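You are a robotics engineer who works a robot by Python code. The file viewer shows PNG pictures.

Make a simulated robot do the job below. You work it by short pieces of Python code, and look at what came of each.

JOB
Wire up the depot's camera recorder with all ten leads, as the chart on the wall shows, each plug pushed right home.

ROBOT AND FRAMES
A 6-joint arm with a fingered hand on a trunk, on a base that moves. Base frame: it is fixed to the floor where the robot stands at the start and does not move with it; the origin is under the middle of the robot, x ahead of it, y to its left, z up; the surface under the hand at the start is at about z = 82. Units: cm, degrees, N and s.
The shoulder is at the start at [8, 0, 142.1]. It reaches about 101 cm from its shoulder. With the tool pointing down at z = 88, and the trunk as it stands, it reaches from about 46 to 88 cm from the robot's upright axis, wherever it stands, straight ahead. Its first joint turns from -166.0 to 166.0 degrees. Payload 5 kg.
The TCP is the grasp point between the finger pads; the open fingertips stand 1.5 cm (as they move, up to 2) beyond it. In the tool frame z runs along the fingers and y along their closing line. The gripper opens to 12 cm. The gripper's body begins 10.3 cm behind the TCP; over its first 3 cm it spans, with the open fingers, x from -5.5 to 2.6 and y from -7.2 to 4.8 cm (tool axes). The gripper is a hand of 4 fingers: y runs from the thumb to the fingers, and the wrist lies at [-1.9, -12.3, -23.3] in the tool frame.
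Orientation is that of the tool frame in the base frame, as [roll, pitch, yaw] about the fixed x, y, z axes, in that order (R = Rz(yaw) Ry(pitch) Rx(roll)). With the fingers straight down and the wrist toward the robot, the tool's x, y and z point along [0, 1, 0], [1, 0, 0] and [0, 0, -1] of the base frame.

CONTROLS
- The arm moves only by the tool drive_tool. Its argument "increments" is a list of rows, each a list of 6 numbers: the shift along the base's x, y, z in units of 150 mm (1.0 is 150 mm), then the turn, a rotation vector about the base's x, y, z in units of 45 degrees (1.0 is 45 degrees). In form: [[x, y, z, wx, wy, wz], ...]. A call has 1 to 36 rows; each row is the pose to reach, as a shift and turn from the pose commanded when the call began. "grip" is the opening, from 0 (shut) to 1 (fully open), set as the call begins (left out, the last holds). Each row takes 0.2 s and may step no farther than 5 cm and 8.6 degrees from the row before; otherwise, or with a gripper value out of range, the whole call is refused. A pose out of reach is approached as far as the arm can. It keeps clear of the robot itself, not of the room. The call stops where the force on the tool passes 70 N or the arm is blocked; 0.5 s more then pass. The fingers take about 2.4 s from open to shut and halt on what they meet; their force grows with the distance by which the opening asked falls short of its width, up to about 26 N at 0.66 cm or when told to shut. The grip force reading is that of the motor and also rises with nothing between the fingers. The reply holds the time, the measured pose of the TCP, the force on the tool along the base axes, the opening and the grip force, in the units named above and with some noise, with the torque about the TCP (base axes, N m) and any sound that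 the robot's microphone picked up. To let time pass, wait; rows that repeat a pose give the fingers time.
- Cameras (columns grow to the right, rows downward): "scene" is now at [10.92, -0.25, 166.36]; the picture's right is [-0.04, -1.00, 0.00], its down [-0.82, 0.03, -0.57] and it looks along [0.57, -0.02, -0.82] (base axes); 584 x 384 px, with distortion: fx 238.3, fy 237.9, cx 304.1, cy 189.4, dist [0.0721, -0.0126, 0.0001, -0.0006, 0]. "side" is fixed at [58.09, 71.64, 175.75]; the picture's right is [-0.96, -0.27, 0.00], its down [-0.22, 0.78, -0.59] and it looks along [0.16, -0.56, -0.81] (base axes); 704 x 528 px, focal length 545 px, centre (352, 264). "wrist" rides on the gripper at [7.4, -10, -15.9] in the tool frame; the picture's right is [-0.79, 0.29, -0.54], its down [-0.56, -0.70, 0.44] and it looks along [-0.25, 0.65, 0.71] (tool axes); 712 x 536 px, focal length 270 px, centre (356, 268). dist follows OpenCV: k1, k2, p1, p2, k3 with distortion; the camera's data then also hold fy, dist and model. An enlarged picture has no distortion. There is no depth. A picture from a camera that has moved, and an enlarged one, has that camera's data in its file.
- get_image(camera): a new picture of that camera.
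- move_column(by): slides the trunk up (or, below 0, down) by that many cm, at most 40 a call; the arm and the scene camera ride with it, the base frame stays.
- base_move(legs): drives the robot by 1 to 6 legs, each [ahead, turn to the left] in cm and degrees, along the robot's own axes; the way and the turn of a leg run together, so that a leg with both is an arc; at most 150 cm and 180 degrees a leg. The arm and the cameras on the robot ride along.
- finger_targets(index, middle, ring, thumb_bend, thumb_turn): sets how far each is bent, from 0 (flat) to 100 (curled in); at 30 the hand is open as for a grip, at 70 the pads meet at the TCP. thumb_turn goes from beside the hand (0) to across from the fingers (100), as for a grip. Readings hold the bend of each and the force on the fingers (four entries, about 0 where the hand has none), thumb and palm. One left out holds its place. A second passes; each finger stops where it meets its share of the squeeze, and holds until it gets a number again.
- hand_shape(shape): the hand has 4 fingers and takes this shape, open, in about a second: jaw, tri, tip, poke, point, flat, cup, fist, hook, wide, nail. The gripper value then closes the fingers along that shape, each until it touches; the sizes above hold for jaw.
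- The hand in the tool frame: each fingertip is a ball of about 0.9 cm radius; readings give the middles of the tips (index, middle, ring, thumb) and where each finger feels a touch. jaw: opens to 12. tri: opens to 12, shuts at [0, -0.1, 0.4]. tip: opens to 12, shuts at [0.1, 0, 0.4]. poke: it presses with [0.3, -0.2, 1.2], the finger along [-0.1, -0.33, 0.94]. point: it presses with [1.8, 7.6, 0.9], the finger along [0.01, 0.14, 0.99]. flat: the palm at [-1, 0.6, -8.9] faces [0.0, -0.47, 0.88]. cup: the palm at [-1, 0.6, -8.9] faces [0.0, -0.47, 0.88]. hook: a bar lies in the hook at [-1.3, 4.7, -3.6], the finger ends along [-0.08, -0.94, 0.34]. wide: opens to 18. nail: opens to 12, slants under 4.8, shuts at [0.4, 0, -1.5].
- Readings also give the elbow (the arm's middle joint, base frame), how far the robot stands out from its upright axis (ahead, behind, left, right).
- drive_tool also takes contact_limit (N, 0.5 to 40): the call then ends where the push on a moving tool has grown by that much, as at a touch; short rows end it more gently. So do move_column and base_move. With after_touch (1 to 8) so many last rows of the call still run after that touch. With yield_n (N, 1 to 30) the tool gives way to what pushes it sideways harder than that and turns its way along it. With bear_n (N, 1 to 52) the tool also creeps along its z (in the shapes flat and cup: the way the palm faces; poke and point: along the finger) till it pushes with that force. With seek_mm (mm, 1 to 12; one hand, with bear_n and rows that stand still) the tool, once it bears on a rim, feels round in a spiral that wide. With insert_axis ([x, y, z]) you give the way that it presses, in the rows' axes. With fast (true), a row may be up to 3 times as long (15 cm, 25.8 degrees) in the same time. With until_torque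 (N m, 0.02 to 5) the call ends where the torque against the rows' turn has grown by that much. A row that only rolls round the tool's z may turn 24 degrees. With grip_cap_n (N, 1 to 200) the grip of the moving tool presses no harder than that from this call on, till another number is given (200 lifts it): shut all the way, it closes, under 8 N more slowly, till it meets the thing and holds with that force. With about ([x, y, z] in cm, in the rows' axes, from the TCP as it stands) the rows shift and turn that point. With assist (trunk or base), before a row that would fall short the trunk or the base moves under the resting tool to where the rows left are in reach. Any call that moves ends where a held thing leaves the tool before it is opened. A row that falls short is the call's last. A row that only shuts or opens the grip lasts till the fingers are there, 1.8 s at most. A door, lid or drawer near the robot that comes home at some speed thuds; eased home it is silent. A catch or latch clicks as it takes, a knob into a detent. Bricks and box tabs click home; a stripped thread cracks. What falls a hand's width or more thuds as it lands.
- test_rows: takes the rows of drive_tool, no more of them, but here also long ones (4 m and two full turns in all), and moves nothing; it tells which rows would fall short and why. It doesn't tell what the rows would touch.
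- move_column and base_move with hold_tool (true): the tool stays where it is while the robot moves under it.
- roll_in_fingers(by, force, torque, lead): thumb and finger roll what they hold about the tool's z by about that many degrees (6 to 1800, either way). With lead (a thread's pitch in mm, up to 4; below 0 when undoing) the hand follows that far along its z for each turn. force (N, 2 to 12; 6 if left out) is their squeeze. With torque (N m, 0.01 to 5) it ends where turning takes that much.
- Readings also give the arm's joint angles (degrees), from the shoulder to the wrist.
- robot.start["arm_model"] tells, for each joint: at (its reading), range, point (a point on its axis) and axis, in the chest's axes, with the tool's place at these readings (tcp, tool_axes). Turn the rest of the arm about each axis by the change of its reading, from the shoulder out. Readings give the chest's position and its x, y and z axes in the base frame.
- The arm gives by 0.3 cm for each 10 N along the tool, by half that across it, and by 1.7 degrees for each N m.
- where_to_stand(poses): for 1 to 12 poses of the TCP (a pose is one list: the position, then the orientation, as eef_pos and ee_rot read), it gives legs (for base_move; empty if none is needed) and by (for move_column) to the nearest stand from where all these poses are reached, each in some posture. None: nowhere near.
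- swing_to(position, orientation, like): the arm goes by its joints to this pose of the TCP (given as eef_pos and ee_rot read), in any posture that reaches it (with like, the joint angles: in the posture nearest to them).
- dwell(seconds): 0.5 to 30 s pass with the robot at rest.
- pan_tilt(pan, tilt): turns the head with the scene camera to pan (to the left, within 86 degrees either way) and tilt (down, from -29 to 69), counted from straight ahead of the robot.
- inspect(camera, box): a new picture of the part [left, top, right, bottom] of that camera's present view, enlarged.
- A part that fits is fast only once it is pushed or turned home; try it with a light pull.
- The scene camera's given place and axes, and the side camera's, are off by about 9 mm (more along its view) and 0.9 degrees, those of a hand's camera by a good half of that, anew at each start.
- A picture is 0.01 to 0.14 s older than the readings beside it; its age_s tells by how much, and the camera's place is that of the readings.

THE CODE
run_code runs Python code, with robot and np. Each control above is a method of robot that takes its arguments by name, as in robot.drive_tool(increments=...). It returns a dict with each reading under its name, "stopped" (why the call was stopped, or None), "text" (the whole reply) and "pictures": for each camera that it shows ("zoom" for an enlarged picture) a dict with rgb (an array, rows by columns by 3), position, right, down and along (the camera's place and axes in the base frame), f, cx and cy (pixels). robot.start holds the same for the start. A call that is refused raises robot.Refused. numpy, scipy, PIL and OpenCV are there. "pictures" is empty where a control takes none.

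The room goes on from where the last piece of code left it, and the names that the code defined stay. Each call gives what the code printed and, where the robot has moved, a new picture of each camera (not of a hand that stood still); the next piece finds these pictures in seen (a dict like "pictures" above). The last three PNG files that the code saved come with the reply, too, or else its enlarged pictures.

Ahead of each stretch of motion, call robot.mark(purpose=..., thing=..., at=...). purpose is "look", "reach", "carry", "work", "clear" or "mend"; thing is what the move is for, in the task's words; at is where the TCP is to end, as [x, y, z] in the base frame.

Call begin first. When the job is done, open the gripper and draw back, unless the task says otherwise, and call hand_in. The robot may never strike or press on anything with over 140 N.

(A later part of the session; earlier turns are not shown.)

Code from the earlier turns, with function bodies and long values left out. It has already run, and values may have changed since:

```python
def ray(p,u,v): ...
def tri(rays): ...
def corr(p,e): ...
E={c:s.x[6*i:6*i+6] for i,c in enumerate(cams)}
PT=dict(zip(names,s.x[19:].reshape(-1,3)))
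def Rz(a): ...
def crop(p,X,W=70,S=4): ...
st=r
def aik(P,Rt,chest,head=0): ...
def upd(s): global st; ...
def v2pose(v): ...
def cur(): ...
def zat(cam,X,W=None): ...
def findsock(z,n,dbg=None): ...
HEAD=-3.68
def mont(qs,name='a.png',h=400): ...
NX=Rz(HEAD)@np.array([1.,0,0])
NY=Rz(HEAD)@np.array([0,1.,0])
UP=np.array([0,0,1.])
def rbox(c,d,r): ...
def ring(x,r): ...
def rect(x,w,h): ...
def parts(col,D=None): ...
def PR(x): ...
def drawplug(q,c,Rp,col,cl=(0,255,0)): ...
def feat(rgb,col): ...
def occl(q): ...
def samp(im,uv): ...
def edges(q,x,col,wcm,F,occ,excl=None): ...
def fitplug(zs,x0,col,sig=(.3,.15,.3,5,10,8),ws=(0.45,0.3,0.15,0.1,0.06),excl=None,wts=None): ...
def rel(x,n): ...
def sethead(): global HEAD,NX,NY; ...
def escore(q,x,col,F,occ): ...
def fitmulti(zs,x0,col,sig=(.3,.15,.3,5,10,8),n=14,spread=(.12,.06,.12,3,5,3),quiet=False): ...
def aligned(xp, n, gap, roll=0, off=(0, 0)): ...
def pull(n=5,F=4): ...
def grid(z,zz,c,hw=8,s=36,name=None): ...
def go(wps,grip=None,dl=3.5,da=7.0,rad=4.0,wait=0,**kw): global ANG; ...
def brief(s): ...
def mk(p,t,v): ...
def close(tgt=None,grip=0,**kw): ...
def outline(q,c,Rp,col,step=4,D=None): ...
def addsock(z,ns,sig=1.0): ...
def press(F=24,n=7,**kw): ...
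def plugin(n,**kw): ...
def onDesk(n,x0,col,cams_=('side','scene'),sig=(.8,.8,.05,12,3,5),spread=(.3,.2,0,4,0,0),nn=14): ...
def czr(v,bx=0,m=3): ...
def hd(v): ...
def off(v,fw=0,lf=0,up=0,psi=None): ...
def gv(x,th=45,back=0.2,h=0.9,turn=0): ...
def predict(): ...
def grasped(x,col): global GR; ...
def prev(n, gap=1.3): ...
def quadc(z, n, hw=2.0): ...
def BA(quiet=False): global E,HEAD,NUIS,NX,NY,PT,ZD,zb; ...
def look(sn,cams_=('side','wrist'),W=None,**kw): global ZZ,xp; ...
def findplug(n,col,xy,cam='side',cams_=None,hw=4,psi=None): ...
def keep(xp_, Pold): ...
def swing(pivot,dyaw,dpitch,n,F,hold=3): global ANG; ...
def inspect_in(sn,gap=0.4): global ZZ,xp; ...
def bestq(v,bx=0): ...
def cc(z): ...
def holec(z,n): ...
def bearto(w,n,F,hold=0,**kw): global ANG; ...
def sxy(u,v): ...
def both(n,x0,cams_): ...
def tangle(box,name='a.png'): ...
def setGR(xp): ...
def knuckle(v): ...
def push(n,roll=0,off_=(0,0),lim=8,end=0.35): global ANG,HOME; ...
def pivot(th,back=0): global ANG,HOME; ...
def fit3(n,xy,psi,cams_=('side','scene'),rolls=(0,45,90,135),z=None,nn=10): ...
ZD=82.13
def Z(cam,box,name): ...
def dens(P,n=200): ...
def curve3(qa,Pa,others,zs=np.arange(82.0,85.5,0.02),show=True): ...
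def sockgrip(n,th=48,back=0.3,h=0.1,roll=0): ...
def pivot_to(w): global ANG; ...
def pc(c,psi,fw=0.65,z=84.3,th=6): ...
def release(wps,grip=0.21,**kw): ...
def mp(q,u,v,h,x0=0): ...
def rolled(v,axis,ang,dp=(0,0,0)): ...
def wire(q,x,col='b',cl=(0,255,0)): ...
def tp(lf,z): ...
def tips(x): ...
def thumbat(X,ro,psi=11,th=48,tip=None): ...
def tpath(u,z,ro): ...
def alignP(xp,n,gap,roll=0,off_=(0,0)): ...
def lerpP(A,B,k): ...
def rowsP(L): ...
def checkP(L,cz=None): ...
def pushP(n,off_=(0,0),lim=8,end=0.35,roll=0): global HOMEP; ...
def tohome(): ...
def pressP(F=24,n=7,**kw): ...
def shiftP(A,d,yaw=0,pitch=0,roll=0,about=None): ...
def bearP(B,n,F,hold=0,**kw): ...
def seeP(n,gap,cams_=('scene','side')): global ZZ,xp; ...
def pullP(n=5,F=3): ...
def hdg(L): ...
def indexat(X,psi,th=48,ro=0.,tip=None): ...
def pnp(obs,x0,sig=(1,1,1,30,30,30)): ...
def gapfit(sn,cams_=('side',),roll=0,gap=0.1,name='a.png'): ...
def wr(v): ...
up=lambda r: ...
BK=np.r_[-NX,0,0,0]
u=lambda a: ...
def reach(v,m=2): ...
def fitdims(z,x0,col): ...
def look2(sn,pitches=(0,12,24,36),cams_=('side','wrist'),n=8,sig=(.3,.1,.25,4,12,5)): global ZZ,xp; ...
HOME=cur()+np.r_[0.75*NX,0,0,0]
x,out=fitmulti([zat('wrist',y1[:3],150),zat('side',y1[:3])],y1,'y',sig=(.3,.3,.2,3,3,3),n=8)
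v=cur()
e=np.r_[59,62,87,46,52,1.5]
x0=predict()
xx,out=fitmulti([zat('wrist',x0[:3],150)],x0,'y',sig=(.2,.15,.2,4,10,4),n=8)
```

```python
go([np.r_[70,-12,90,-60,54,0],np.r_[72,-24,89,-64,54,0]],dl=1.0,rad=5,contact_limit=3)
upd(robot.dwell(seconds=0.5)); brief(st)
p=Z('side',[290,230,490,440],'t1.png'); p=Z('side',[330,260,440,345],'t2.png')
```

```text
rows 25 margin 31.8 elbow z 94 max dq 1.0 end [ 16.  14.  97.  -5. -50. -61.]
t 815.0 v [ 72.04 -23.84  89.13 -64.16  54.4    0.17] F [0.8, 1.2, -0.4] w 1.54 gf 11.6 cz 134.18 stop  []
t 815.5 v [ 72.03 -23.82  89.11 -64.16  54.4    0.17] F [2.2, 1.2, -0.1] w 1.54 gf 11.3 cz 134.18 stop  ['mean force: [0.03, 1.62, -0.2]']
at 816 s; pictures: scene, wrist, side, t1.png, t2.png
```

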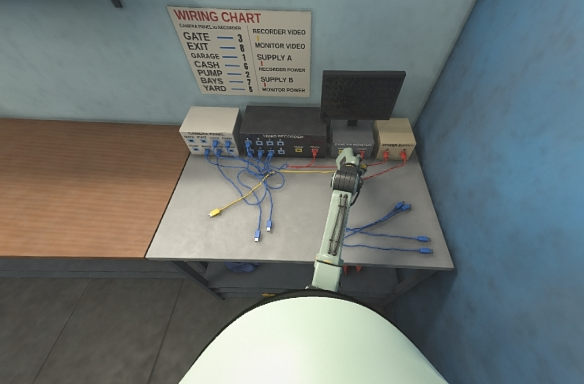

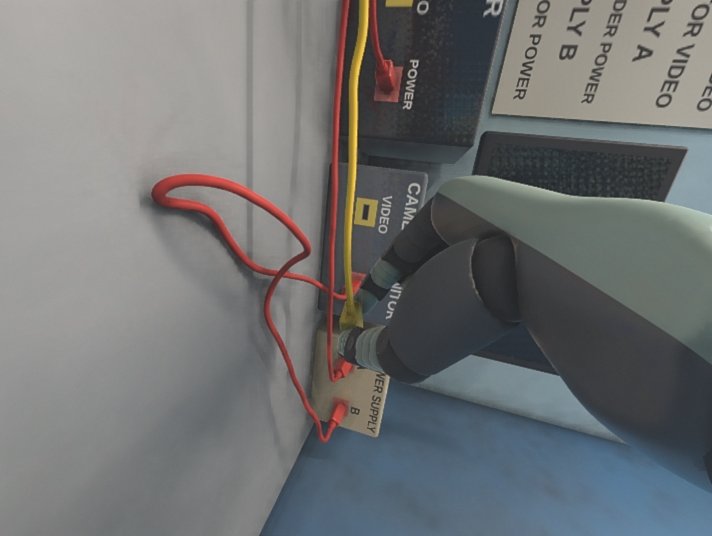

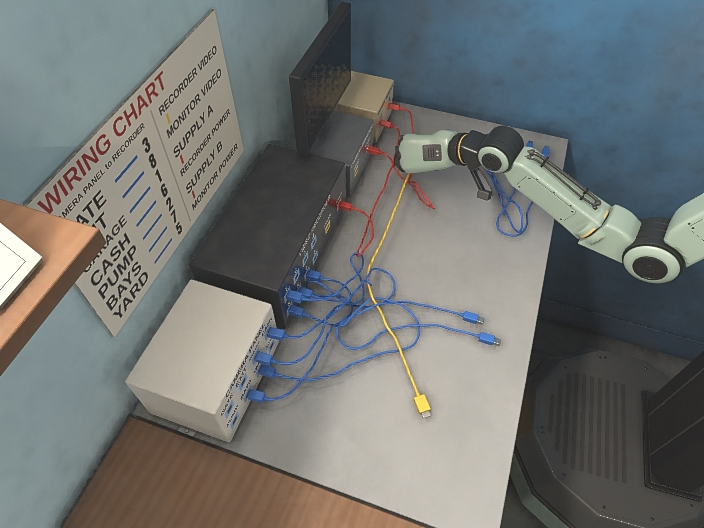

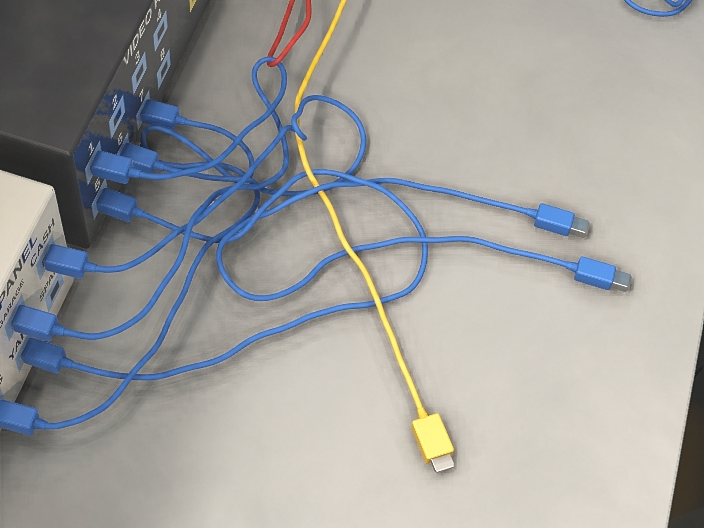

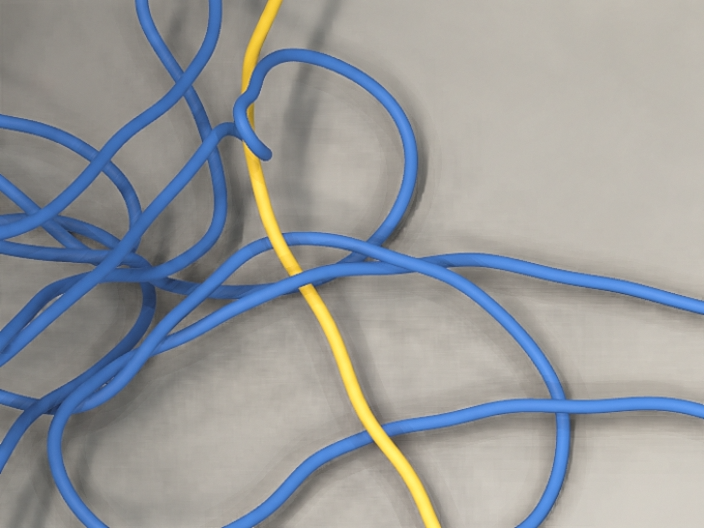

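```python
qs_=corr(robot.get_image(camera='side')['pictures']['side'],E['side']); qw=corr(robot.get_image(camera='wrist')['pictures']['wrist'],E['wrist'])
r=ray(qw,333,215)
for uv in ((393,165),(389,174),(385,184),(381,194)): print(tri([r,ray(qs_,*uv)]))
x0=predict(); xx,out=fitmulti([zat('wrist',x0[:3],150)],x0,'y',sig=(.2,.15,.2,4,10,4),n=8); tips(xx); setGR(xx); mont(out,'a.png',h=300); print(prev('MV',0.8))
```

```text
(array([ 74.326, -18.158,  87.462]), [np.float64(2.078848060409666), np.float64(2.078848060409664)])
(array([ 74.984, -17.622,  86.423]), [np.float64(1.0317129702556445), np.float64(1.031712970255667)])
(array([ 75.588, -16.959,  85.339]), [np.float64(0.14209588397414627), np.float64(0.14209588397418385)])
(array([ 76.165, -16.242,  84.29 ]), [np.float64(1.3297878285619724), np.float64(1.3297878285619782)])
plug [ 71.84 -24.01  88.8  -71.29   5.21  -0.27] sd [0.19 0.1  0.05 2.76 1.35 1.  ] [49] scores [42, 42, 42, 42, 41]
index [-0.35  1.81  0.2 ] thumb [-0.01 -1.73  0.4 ] [11.6, 0.0, 0.0, 0.0, 11.0, 0.1]
in hand [ 0.15 -0.04 -0.32] theta_eff 49.1
[ 79.501 -17.429  86.893  -2.229  49.575   3.545]
at 816 s; pictures: a.png
```

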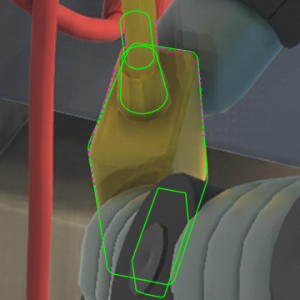

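```python
p=prev('MV',0.9); mk('carry','yellow lead plug to monitor VIDEO',p)
go([np.r_[74,-19,90,-35,52,1],p+[-1.2,0,1.8,-4,0,0],p],dl=1.3,rad=2,contact_limit=4)
upd(robot.dwell(seconds=0.5)); brief(st); print(st['fingertips'][0],st['fingertips'][3],st['finger forces'])
look2('MV',pitches=(0,10),n=6,sig=(.3,.12,.25,6,10,5))
```

```text
rows 12 margin 34.6 elbow z 96 max dq 9.0 end [  29.   37.   58.   59.  -78. -137.]
t 820.6 v [ 79.46 -17.53  86.8   -2.35  49.6    3.12] F [-1.1, -0.2, -0.1] w 1.46 gf 11.4 cz 134.18 stop  []
t 821.2 v [ 79.44 -17.54  86.78  -2.41  49.41   3.26] F [0.5, 1.6, -0.9] w 1.46 gf 12.1 cz 134.18 stop  ['mean force: [-0.04, 0.28, 0.07]']
[0.19, 1.58, 0.49] [0.08, -1.97, 0.28] [11.7, 0.0, 0.0, 0.1, 11.4, 0.0]
0 [ 79.7  -17.58  86.53  -3.24   4.83   1.27] 120.0
10 [ 79.78 -17.54  86.52  -3.37   5.92   0.39] 118.0
MV tip rel [-0.67  0.08  0.16] body front rel [-1.62  0.07  0.08] ang [0.4 4.8 1.3]
index [-0.33  1.6   0.23] thumb [-0.37 -1.96  0.25] [11.7, 0.0, 0.0, 0.1, 11.4, 0.0]
at 822 s; pictures: scene, wrist, side, a.png
```

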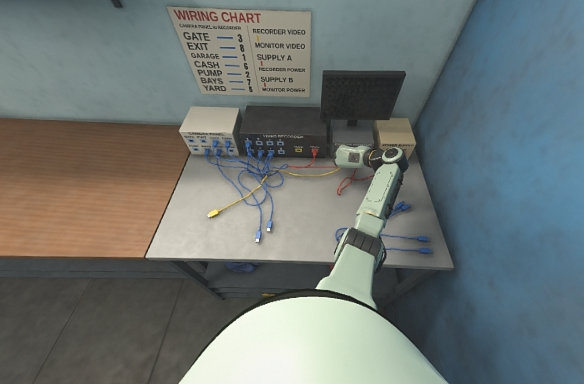

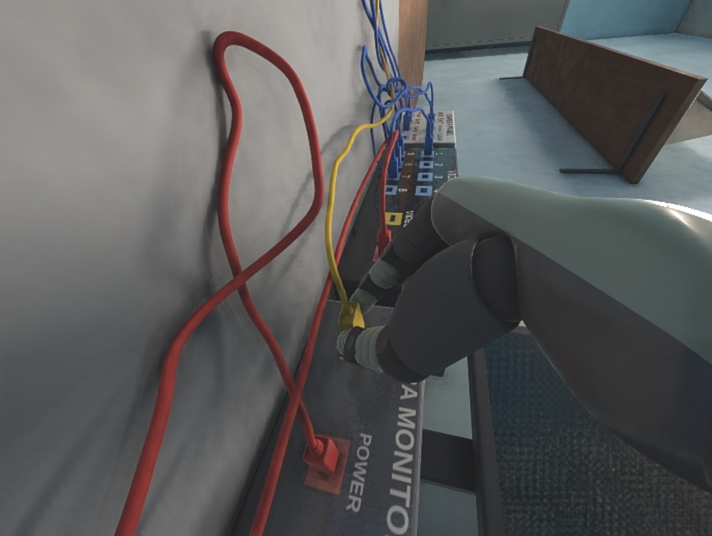

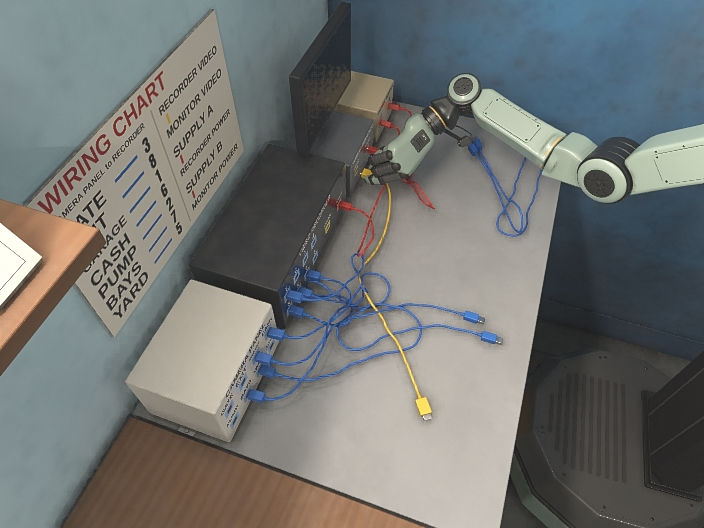

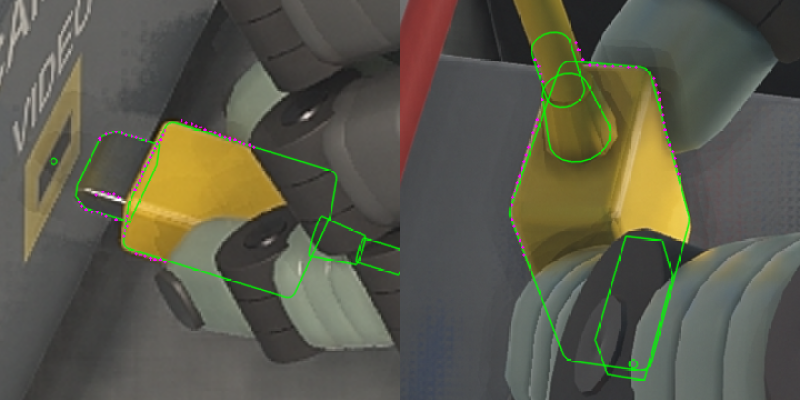

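```python
ok=push('MV',lim=6,end=0.25); print(ok,st['fingertips'][0],st['fingertips'][3],st['finger forces'])
inspect_in('MV',0.55)
```

```text
rows 7 margin 36.0 elbow z 105 max dq 2.0 end [  28.   42.   52.   55.  -78. -134.]
t 824.3 v [ 80.39 -17.51  86.89  -2.77  44.85   2.34] F [-2.7, 0.2, 0.0] w 1.39 gf 24.8 cz 134.18 stop stopped in row 7: the force on the tool changed by as much as was asked; the commanded pose now lies on the ro []
to home [-0.69  0.15  0.05] knuckle room 0.72
False [0.19, 1.58, 0.49] [0.17, -1.79, 0.35] [22.8, 0.0, 0.0, 0.1, 23.1, 0.0]
plug [ 80.71 -17.58  86.54  -9.15   3.68   2.08] sd [0.02 0.01 0.01 0.72 0.58 0.89] [46, 58] scores [98, 95, 94, 93, 93]
MV tip rel [ 0.34 -0.1   0.13] body front rel [-0.61 -0.01  0.07] ang [-5.5  3.7  2.1]
at 824 s; pictures: scene, wrist, side, a.png
```

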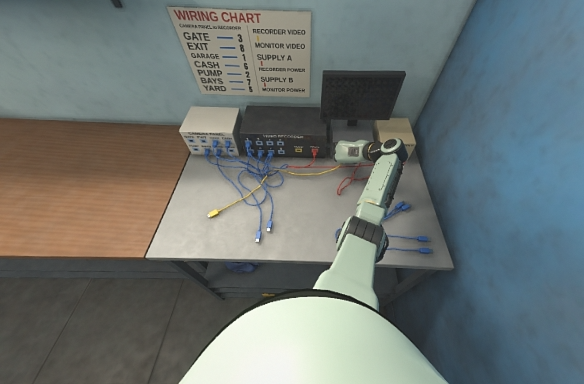

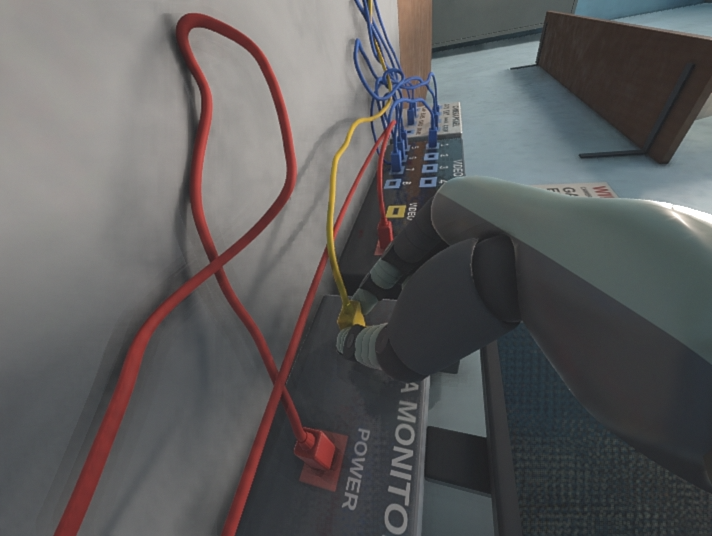

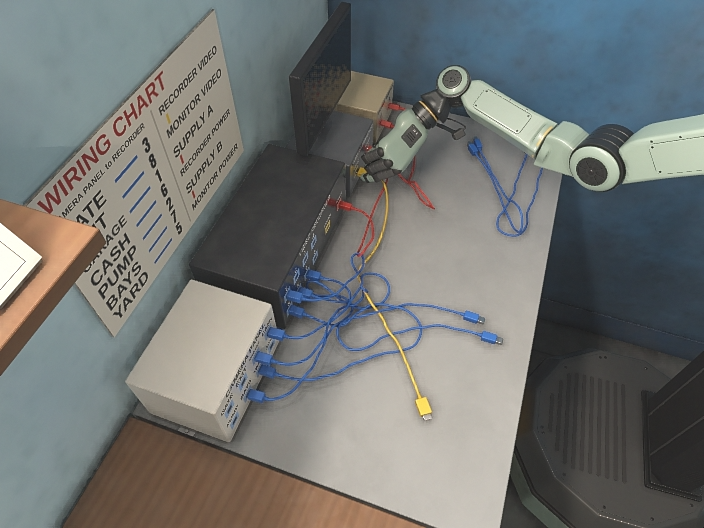

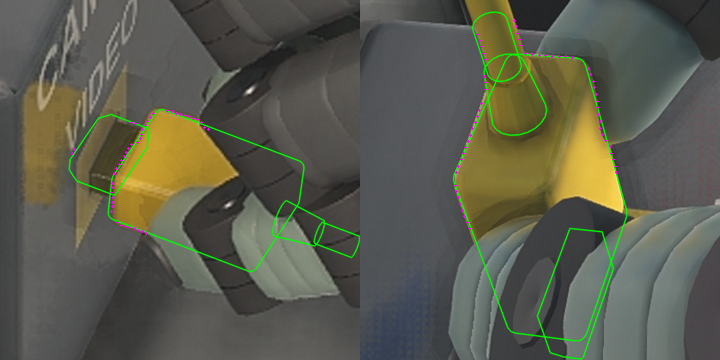

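```python
h=bearto(cur()+np.r_[-0.15*NY+0.05*UP,3,0,0],3,9,1); print('to home',(Rz(HEAD).T@(cur()-HOME)[:3]).round(2))
if not h: h=press(22,7)
print(h,st['fingertips'][0],st['fingertips'][3])
if h:
    robot.mark(purpose='work',thing='light pull on plug in monitor VIDEO',at=st['eef_pos']); pull(5,3)
inspect_in('MV',0.1)
```

```text
rows 4 margin 34.4 elbow z 106 max dq 1.0 end [  28.   43.   49.   56.  -80. -138.]
t 825.7 v [ 80.54 -17.82  86.93   0.34  44.34   2.29] F [-7.8, 0.8, 0.9] w 1.36 gf 26.0 cz 134.23 stop  []
[0.39, 1.47, 0.51] [0.17, -1.79, 0.35] [25.2, 0.1, 0.0, 0.0, 25.3, 0.1] [0.05, 0.01, -0.07]
to home [-0.51 -0.16  0.09]
t 827.5 v [ 81.29 -17.88  87.07   0.32  44.04   2.3 ] F [-20.2, 2.4, 2.7] w 1.36 gf 26.2 cz 134.12 stop  ['mean force: [-14.89, 1.5, 1.86]', 'heard: snap']
to home [ 0.24 -0.17  0.23] [28.0, 0.0, 0.0, 0.0, 27.6, 0.0]
True [0.39, 1.47, 0.51] [0.31, -1.72, 0.33]
t 829.0 v [ 80.97 -17.77  87.05   0.2   44.54   2.14] F [6.9, -0.5, -1.4] w 1.29 gf 26.2 cz 134.21 stop  ['mean force: [0.32, 0.36, 0.44]']
pull adv [-0.33  0.1  -0.02]
plug [ 81.46 -17.68  86.59  -7.14   4.58   0.2 ] sd [0.03 0.02 0.01 1.15 0.81 0.94] [36, 61] scores [90, 89, 87, 87, 87]
MV tip rel [ 1.1  -0.07  0.22] body front rel [ 0.15 -0.02  0.14] ang [-3.5  4.6  0.2]
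at 829 s; pictures: scene, wrist, side, a.png
```

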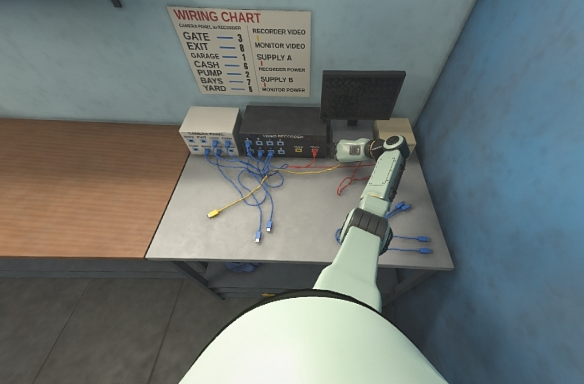

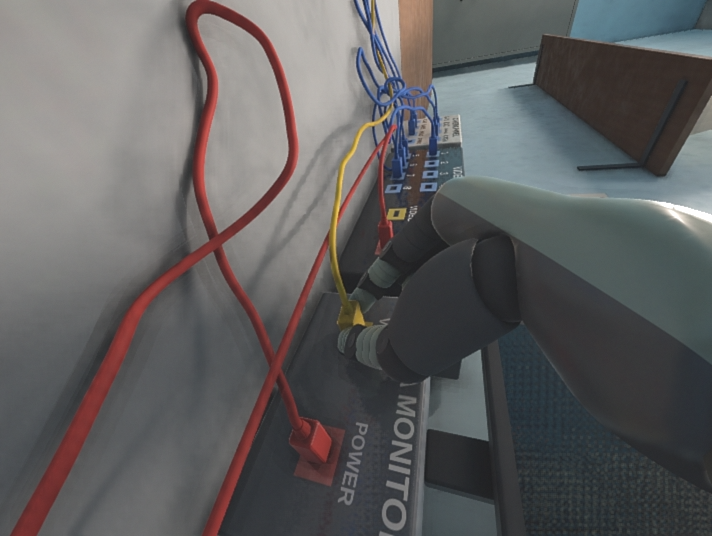

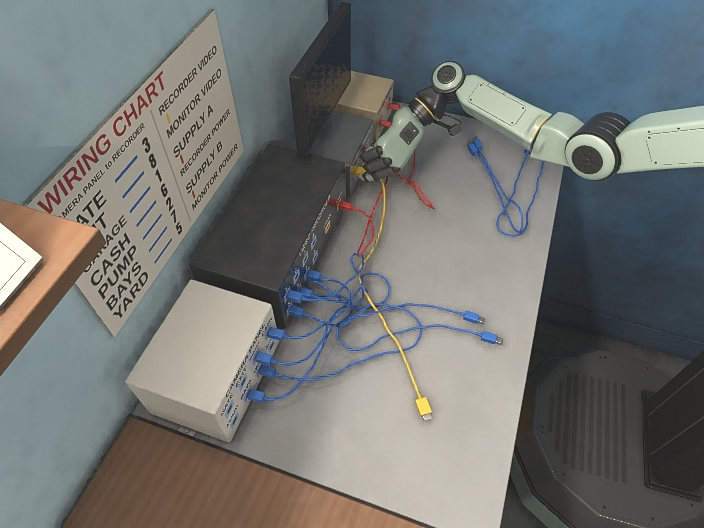

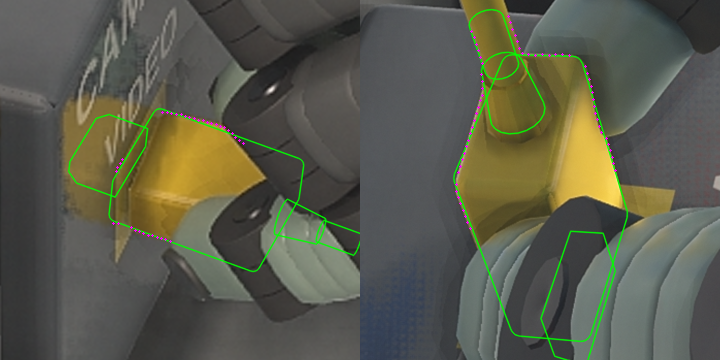

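```python
vM=sockgrip('MP',th=48,back=0.6,h=0.1,roll=0); print(czr(vM))
v=cur(); w1=v+2.6*up(0)+1.2*BK; w3=vM+2.8*up(0)+1.0*BK; w2=(w1+w3)/2+np.r_[0,0,0.6,0,0,0]
mk('reach','red plug in monitor POWER',vM)
go([w1,w2,w3,vM],grip=0.25,wait=3,rad=1.5,dl=2.0,contact_limit=4)
upd(robot.dwell(seconds=0.5)); xM=np.r_[PT['MP']-1.68*NX,HEAD,0,0]; tips(xM)
x1,o1=gapfit('MV',('side',)); x2,o2=gapfit('A',('wrist',),roll=-25); x3,o3=gapfit('MP',('wrist',),gap=0.28); mont(o1+o2+o3,'b.png',h=360)
```

```text
(116, 139)
rows 12 margin 26.5 elbow z 107 max dq 5.0 end [  34.   47.   41.   57.  -77. -145.]
t 836.8 v [ 79.92 -25.87  86.59  -3.6   48.1    0.27] F [0.0, 0.1, -0.4] w 3.26 gf 0.0 cz 134.25 stop  []
index [-0.57  2.19 -0.03] thumb [-0.73 -2.84  0.12] [0.1, 0.0, 0.1, 0.0, 0.0, 0.0]
plug [ 81.17 -17.7   86.54  -5.59   1.43  -8.64] sd [0.02 0.05 0.05 1.24 1.39 1.45] [117] scores [108, 108, 108, 107, 107]
MV tip rel [ 0.81 -0.04  0.04] body front rel [-0.14 -0.01  0.01] ang [-1.9  1.4 -8.6]
plug [ 79.54 -35.87  86.79 -10.4    1.77 -31.8 ] sd [0.17 0.01 0.05 0.42 0.7  1.2 ] [69] scores [29, 28, 27, 24, 24]
A tip rel [0.32 0.04 0.31] body front rel [-0.63  0.16  0.28] ang [ -6.7   1.8 -31.8]
plug [ 80.24 -25.7   86.64   1.9   -0.33   3.76] sd [0.14 0.05 0.03 4.44 2.51 2.37] [35] scores [34, 33, 33, 33, 33]
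MP tip rel [0.39 0.22 0.07] body front rel [-0.56  0.13  0.07] ang [ 5.6 -0.3  3.8]
at 837 s; pictures: scene, wrist, side, b.png
```

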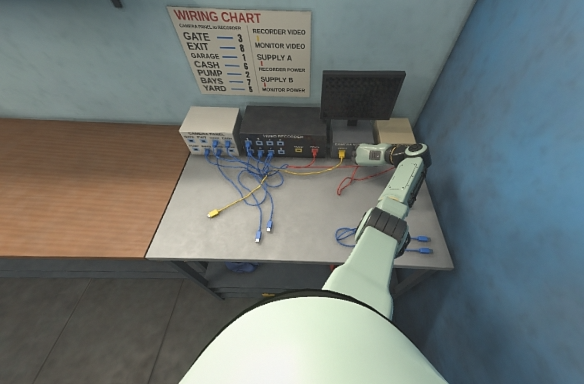

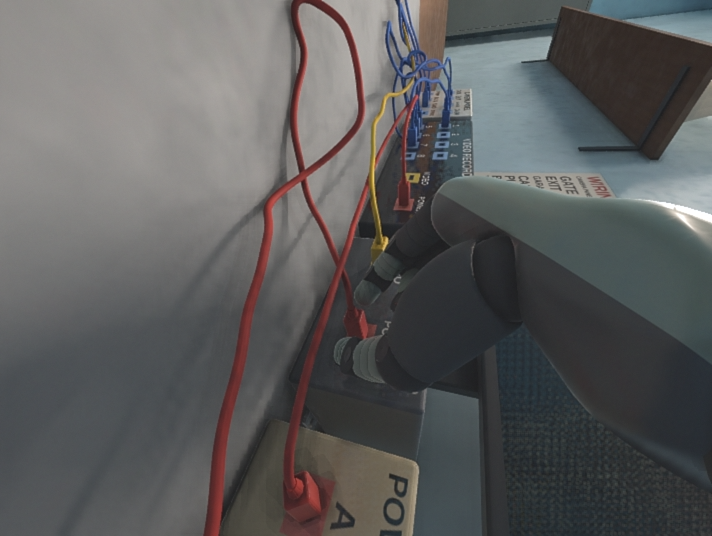

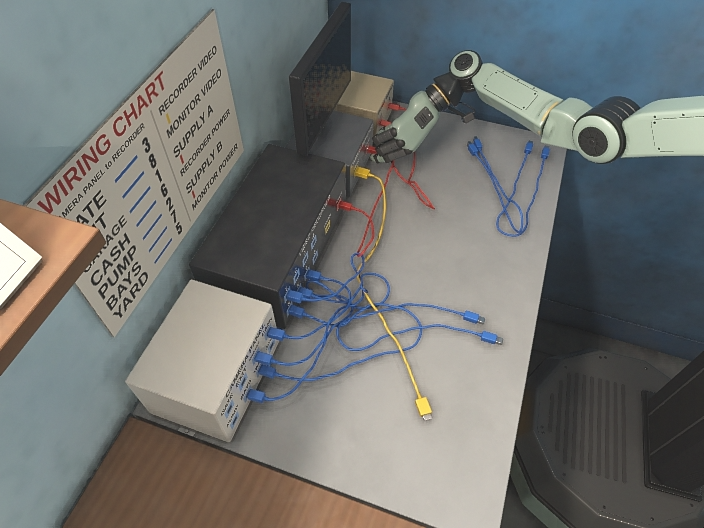

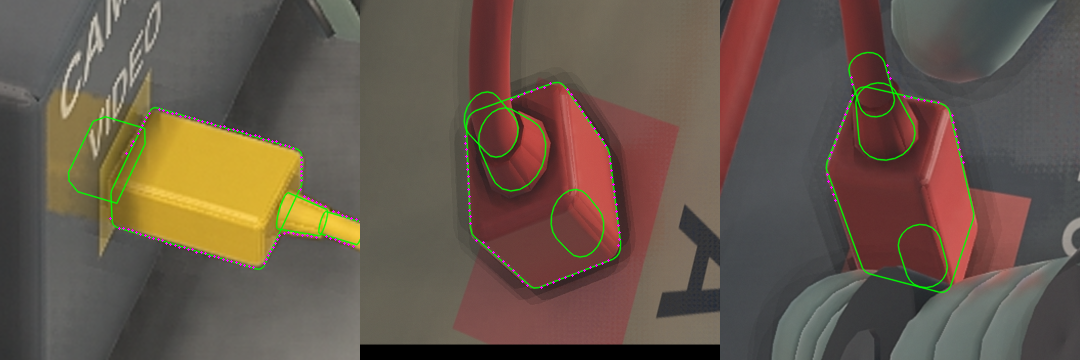

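```python
t=off(cur(),0.1,0.25,0.0); close(t); HOME=cur()+np.r_[0.28*NX,0,0,0]
mk('work','press red plug home in monitor POWER',HOME); h=press(20,6); print(h,st['fingertips'][0],st['fingertips'][3])
qs=[crop(cc(zat('side',PT[n]-0.7*NX)),PT[n]-0.7*NX,55,4) for n in ('MV','MP','A','B')]; mont(qs,'b.png',h=400)
```

```text
t 838.1 v [ 80.15 -25.45  86.59  -3.55  48.     0.4 ] F [-0.5, -0.6, 0.1] w 1.89 gf 0.0 cz 134.25 stop  []
[0.0, 0.0, 0.0, 0.0, 0.0, 0.0] [0.2, 1.62, 0.46] [-0.04, -2.06, 0.29]
t 839.6 v [ 81.02 -25.64  86.66  -3.66  47.7    0.4 ] F [-18.5, 2.1, 1.8] w 0.79 gf 26.0 cz 134.35 stop  ['mean force: [-9.81, 0.84, 0.84]']
to home [ 0.6  -0.13  0.07] [28.6, 0.0, 0.1, 0.1, 28.3, 0.1]
False [0.21, 0.95, 0.52] [0.09, -1.52, 0.36]
at 840 s; pictures: scene, wrist, side, b.png
```

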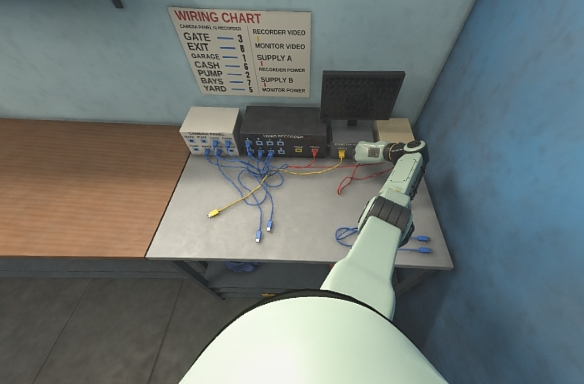

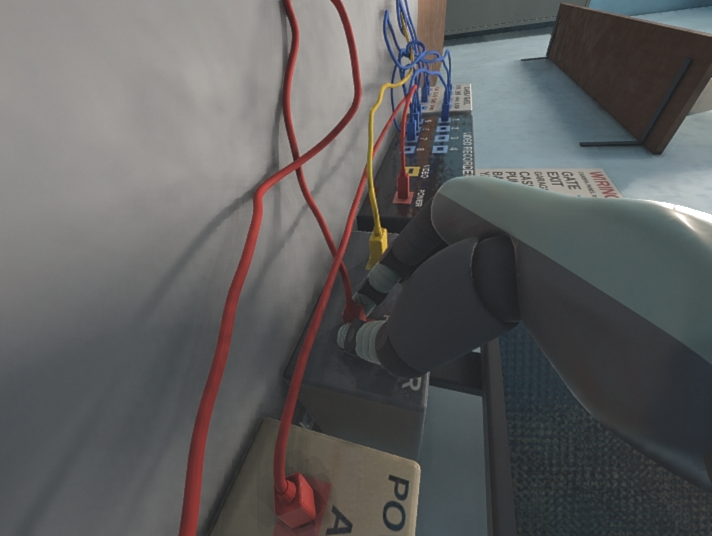

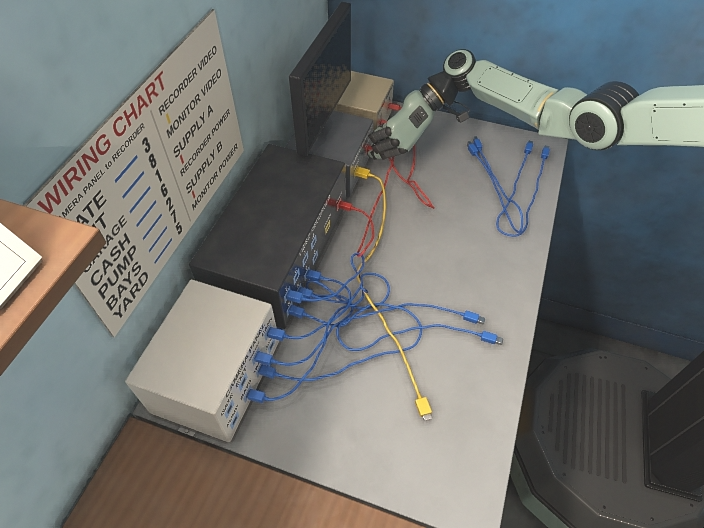

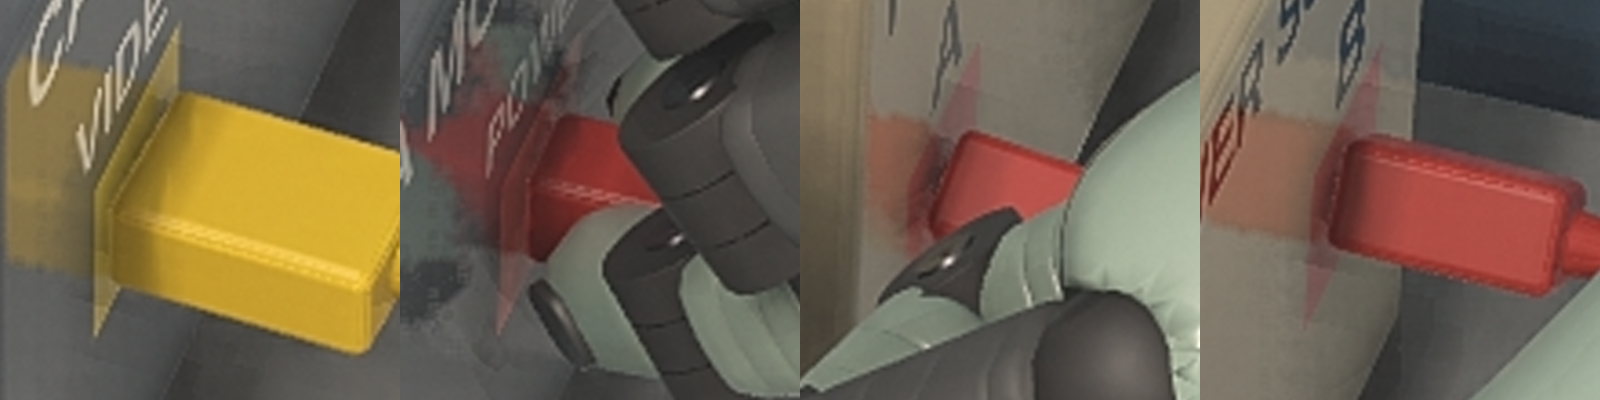

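```python
robot.mark(purpose='work',thing='light pull on plug in monitor POWER',at=st['eef_pos']); pull(5,3)
q=crop(cc(zat('side',PT['MP']-0.7*NX)),PT['MP']-0.7*NX,55,4)
y2,o2=findplug('Y2','y',(56,31),cams_=('side',),hw=4); mont([q]+o2,'b.png',h=360)
print([(t,czr(gv(y2,48,0.4,0.95,t))) for t in (-20,-10,0)],czr(gv(y2,-32,0.4,0.95)))
p=Z('side',[330,255,430,330],'t1.png'); p=Z('scene',[240,150,310,196],'t2.png')
```

```text
t 840.8 v [ 80.75 -25.44  86.53  -3.78  48.1    0.2 ] F [4.9, -2.9, 0.0] w 0.72 gf 26.0 cz 134.22 stop  ['mean force: [0.7, -1.25, 0.38]']
pull adv [-0.28  0.18 -0.13]
plug [ 56.42  32.21  82.66 121.91   0.07  -1.01] sd [0.01 0.02 0.04 0.35 1.08 1.32] [149] scores [147, 147, 147, 147, 147]
[(-20, (135, 135)), (-10, None), (0, None)] (132, 156)
at 841 s; pictures: scene, wrist, side, b.png, t1.png, t2.png
```

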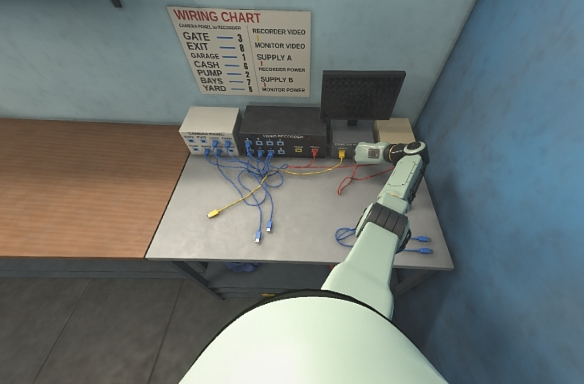

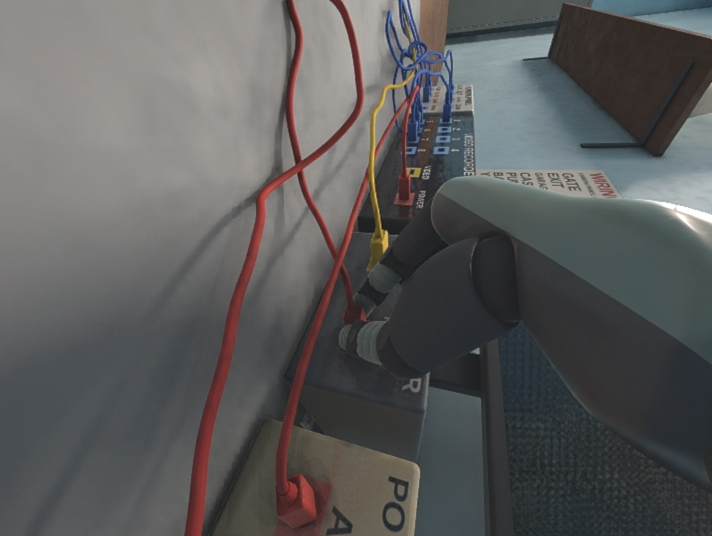

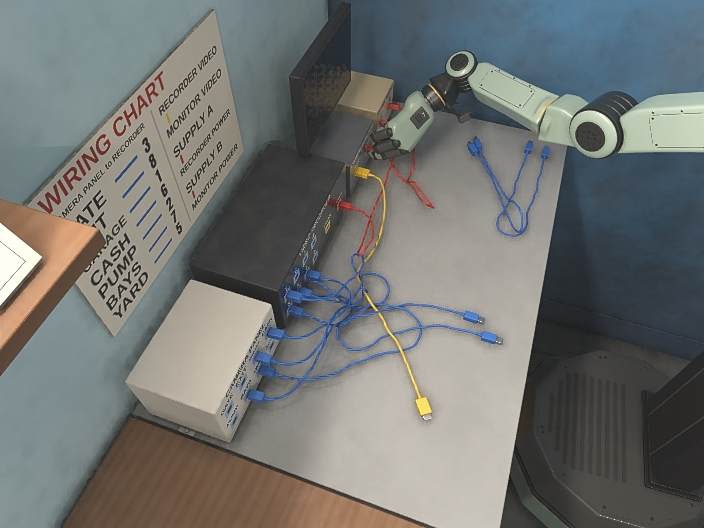

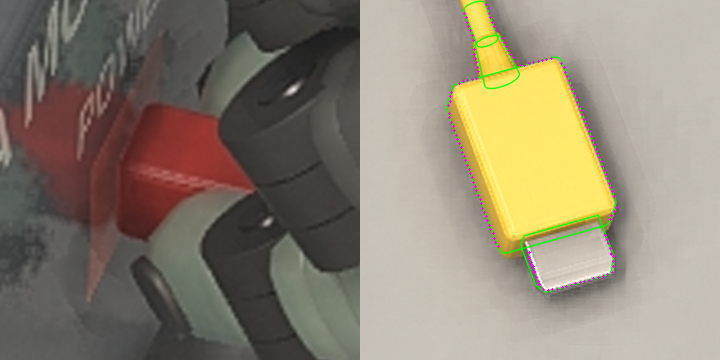

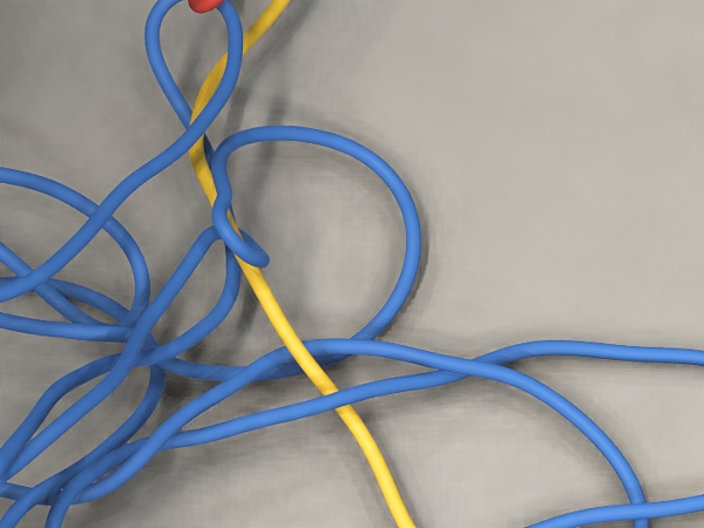

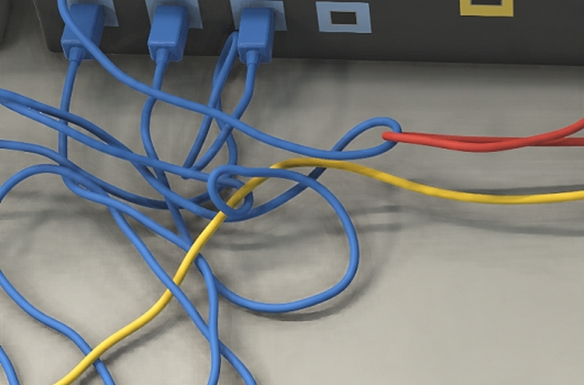

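```python
for th in (40,44,48,54):
    print(th,[(t,czr(np.r_[gv(y2,th,0.1,0.92,t)[:5],2],m=2)) for t in (-28,-24,-20,-16,-12)])
v=gv(y2,48,0.1,0.92,-20); print([q.round() for q in aik(*v2pose(v),np.array([0,0,135.]))])
```

```text
40 [(-28, None), (-24, None), (-20, None), (-16, None), (-12, None)]
44 [(-28, None), (-24, None), (-20, None), (-16, None), (-12, None)]
48 [(-28, None), (-24, None), (-20, None), (-16, None), (-12, None)]
54 [(-28, None), (-24, None), (-20, None), (-16, None), (-12, None)]
[array([ -16.,   54.,   18.,   43., -111.,  169.]), array([ -16.,   54.,   18., -137.,  111.,  -11.])]
at 841 s; pictures: none, as the robot has not moved
```

```python
for ps in (80,86,90,94): print(ps,czr(np.r_[57,32.1,83.1,ps,48,2],m=4),czr(np.r_[58.7,32.1,83.1,ps,48,2],m=4),czr(np.r_[57,31.5,86.5,ps,48,2],m=4), wr(np.r_[57,32.1,83.1,ps,48,2])[:2])
```

```text
80 (134, 138) (133, 136) (138, 141) (array([ 66.9,  13.8, 100. ]), array([64.1, 13.5, 88.2]))
86 None None None (array([ 68.7,  14.9, 100. ]), array([66. , 14.4, 88.2]))
90 None None None (array([ 69.9,  15.8, 100. ]), array([67.2, 15. , 88.2]))
94 None None None (array([ 71. ,  16.7, 100. ]), array([68.4, 15.8, 88.2]))
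at 841 s; pictures: none, as the robot has not moved
```

```python
for th in (46,50,54,57):
    print(th,[(ps,czr(np.r_[57.3,32.1,83.1,ps,th,1.5],m=3)) for ps in (70,76,82,88,94)])
print([(ps,czr(np.r_[57.3,31.5,86,ps,52,1.5],m=3)) for ps in (60,70,76,82,88)])
```

```text
46 [(70, (127, 145)), (76, (131, 141)), (82, (134, 138)), (88, None), (94, None)]
50 [(70, (127, 143)), (76, (129, 140)), (82, (133, 136)), (88, None), (94, None)]
54 [(70, (128, 141)), (76, (128, 138)), (82, (132, 134)), (88, None), (94, None)]
57 [(70, (128, 139)), (76, (127, 145)), (82, (132, 142)), (88, None), (94, (135, 135))]
[(60, (129, 149)), (70, (127, 145)), (76, (132, 141)), (82, (136, 138)), (88, None)]
at 841 s; pictures: none, as the robot has not moved
```

```python
def simpush(x,path_,mu=1.0,c=0.95,L=2.9,W=2.1,r=0.87):
    p=np.array(x[:2],float); th=np.radians(x[3]); pts=np.vstack([np.linspace(a,b,200) for a,b in zip(path_[:-1],path_[1:])])
    for b0,b1 in zip(pts[:-1],pts[1:]):
        R=np.array([[np.cos(th),-np.sin(th)],[np.sin(th),np.cos(th)]]); q=R.T@(b1-p); cp=np.clip(q,[-L/2,-W/2],[L/2,W/2]); d=np.linalg.norm(q-cp)
        if d>=r: continue
        n=(cp-q)/d; v=R.T@(b1-b0); vn=r-d; t=np.array([-n[1],n[0]]); rp=np.array([-cp[1],cp[0]])
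        M=np.eye(2)+np.outer(rp,rp)/c**2; f=np.linalg.solve(M,vn*n+(v@t)*t)
        if abs(f@t)>mu*(f@n): f=n+mu*np.sign(f@t)*t; f*=vn/(n@M@f)
        p+=R@f; th+=(rp@f)/c**2
    return p.round(2),round(np.degrees(th),1)
a=np.array([np.cos(np.radians(y2[3])),np.sin(np.radians(y2[3]))]); nl=np.array([-a[1],a[0]]); s0=y2[:2]+1.05*a+(1.05+0.87+0.45)*nl
dv=lambda an:np.array([np.cos(np.radians(an)),np.sin(np.radians(an))])
for d1,l1,d2,l2 in ((45,1.2,30,0.8),(45,1.4,25,0.8),(50,1.3,35,0.7),(40,1.2,20,1.0)):
    pa=[s0,s0+l1*dv(d1),s0+l1*dv(d1)+l2*dv(d2)]; print(d1,l1,d2,l2,[simpush(y2,pa,mu,c) for mu,c in ((1.2,.95),(0.6,.95),(1.2,1.2))],pa[-1].round(2))
print(s0)
```

```text
45 1.2 30 0.8 [(array([57.23, 32.3 ]), np.float64(83.1)), (array([57.23, 32.3 ]), np.float64(83.1)), (array([57.31, 32.43]), np.float64(90.0))] [55.39 33.1 ]
45 1.4 25 0.8 [(array([57.34, 32.3 ]), np.float64(78.1)), (array([57.34, 32.3 ]), np.float64(78.1)), (array([57.44, 32.43]), np.float64(86.0))] [55.57 33.18]
50 1.3 35 0.7 [(array([57.07, 32.38]), np.float64(81.4)), (array([57.07, 32.38]), np.float64(81.4)), (array([57.16, 32.5 ]), np.float64(88.3))] [55.26 33.25]
40 1.2 20 1.0 [(array([57.54, 32.19]), np.float64(82.0)), (array([57.54, 32.19]), np.float64(82.0)), (array([57.63, 32.32]), np.float64(89.4))] [55.71 32.96]
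[53.852 31.848]
at 841 s; pictures: none, as the robot has not moved
```

```python
tipI=np.array([0.2,3.4,0.5]); g0=indexat([s0[0],s0[1],ZD+1.0],75,50,0,tipI); pre=g0+[0.1,-0.3,3.0,-3,0,0]; print(g0,czr(g0),czr(pre))
mk('clear','red plug in monitor POWER',pre)
v=cur(); go([v+2.4*up(0)+1.4*BK,np.r_[70,-10,97,5,48,0],np.r_[58,24,94,55,50,0],pre],grip=0.42,wait=3,rad=3)
mk('reach','yellow lead plug for recorder VIDEO',g0); upd(robot.dwell(seconds=0.5)); print(st['fingertips'])
y2,out=onDesk('Y2',y2,'y',('side','wrist'),sig=(.5,.5,.1,4,2,2),spread=(.2,.2,.05,3,1,1)); mont(out,'a.png',h=400)
qs=[crop(cc(zat('side',PT[n]-0.7*NX)),PT[n]-0.7*NX,55,3) for n in ('RP','MV','MP','A','B')]; mont(qs,'b.png',h=300)
```

```text
[57.148 31.011 83.262 75.    50.     0.   ] (130, 140) (131, 145)
rows 25 margin 5.7 elbow z 97 max dq 11.0 end [ -11.   28.   74.   61. -109. -151.]
t 848.5 v [57.07 30.86 86.31 72.04 50.2  -0.38] F [-0.2, -0.2, -0.6] w 5.06 gf 0.0 cz 134.14 stop  []
[[0.04, 3.4, 0.49], [-1.15, -0.49, -5.6], [-3.37, -0.82, -6.57], [-0.01, -3.57, 0.2]]
plug [ 56.43  32.26  82.78 121.92   1.    -1.15] sd [0.01 0.01 0.01 0.24 0.42 0.73] [149, 86] scores [217, 217, 217, 217, 217]
at 849 s; pictures: scene, wrist, side, a.png, b.png
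```

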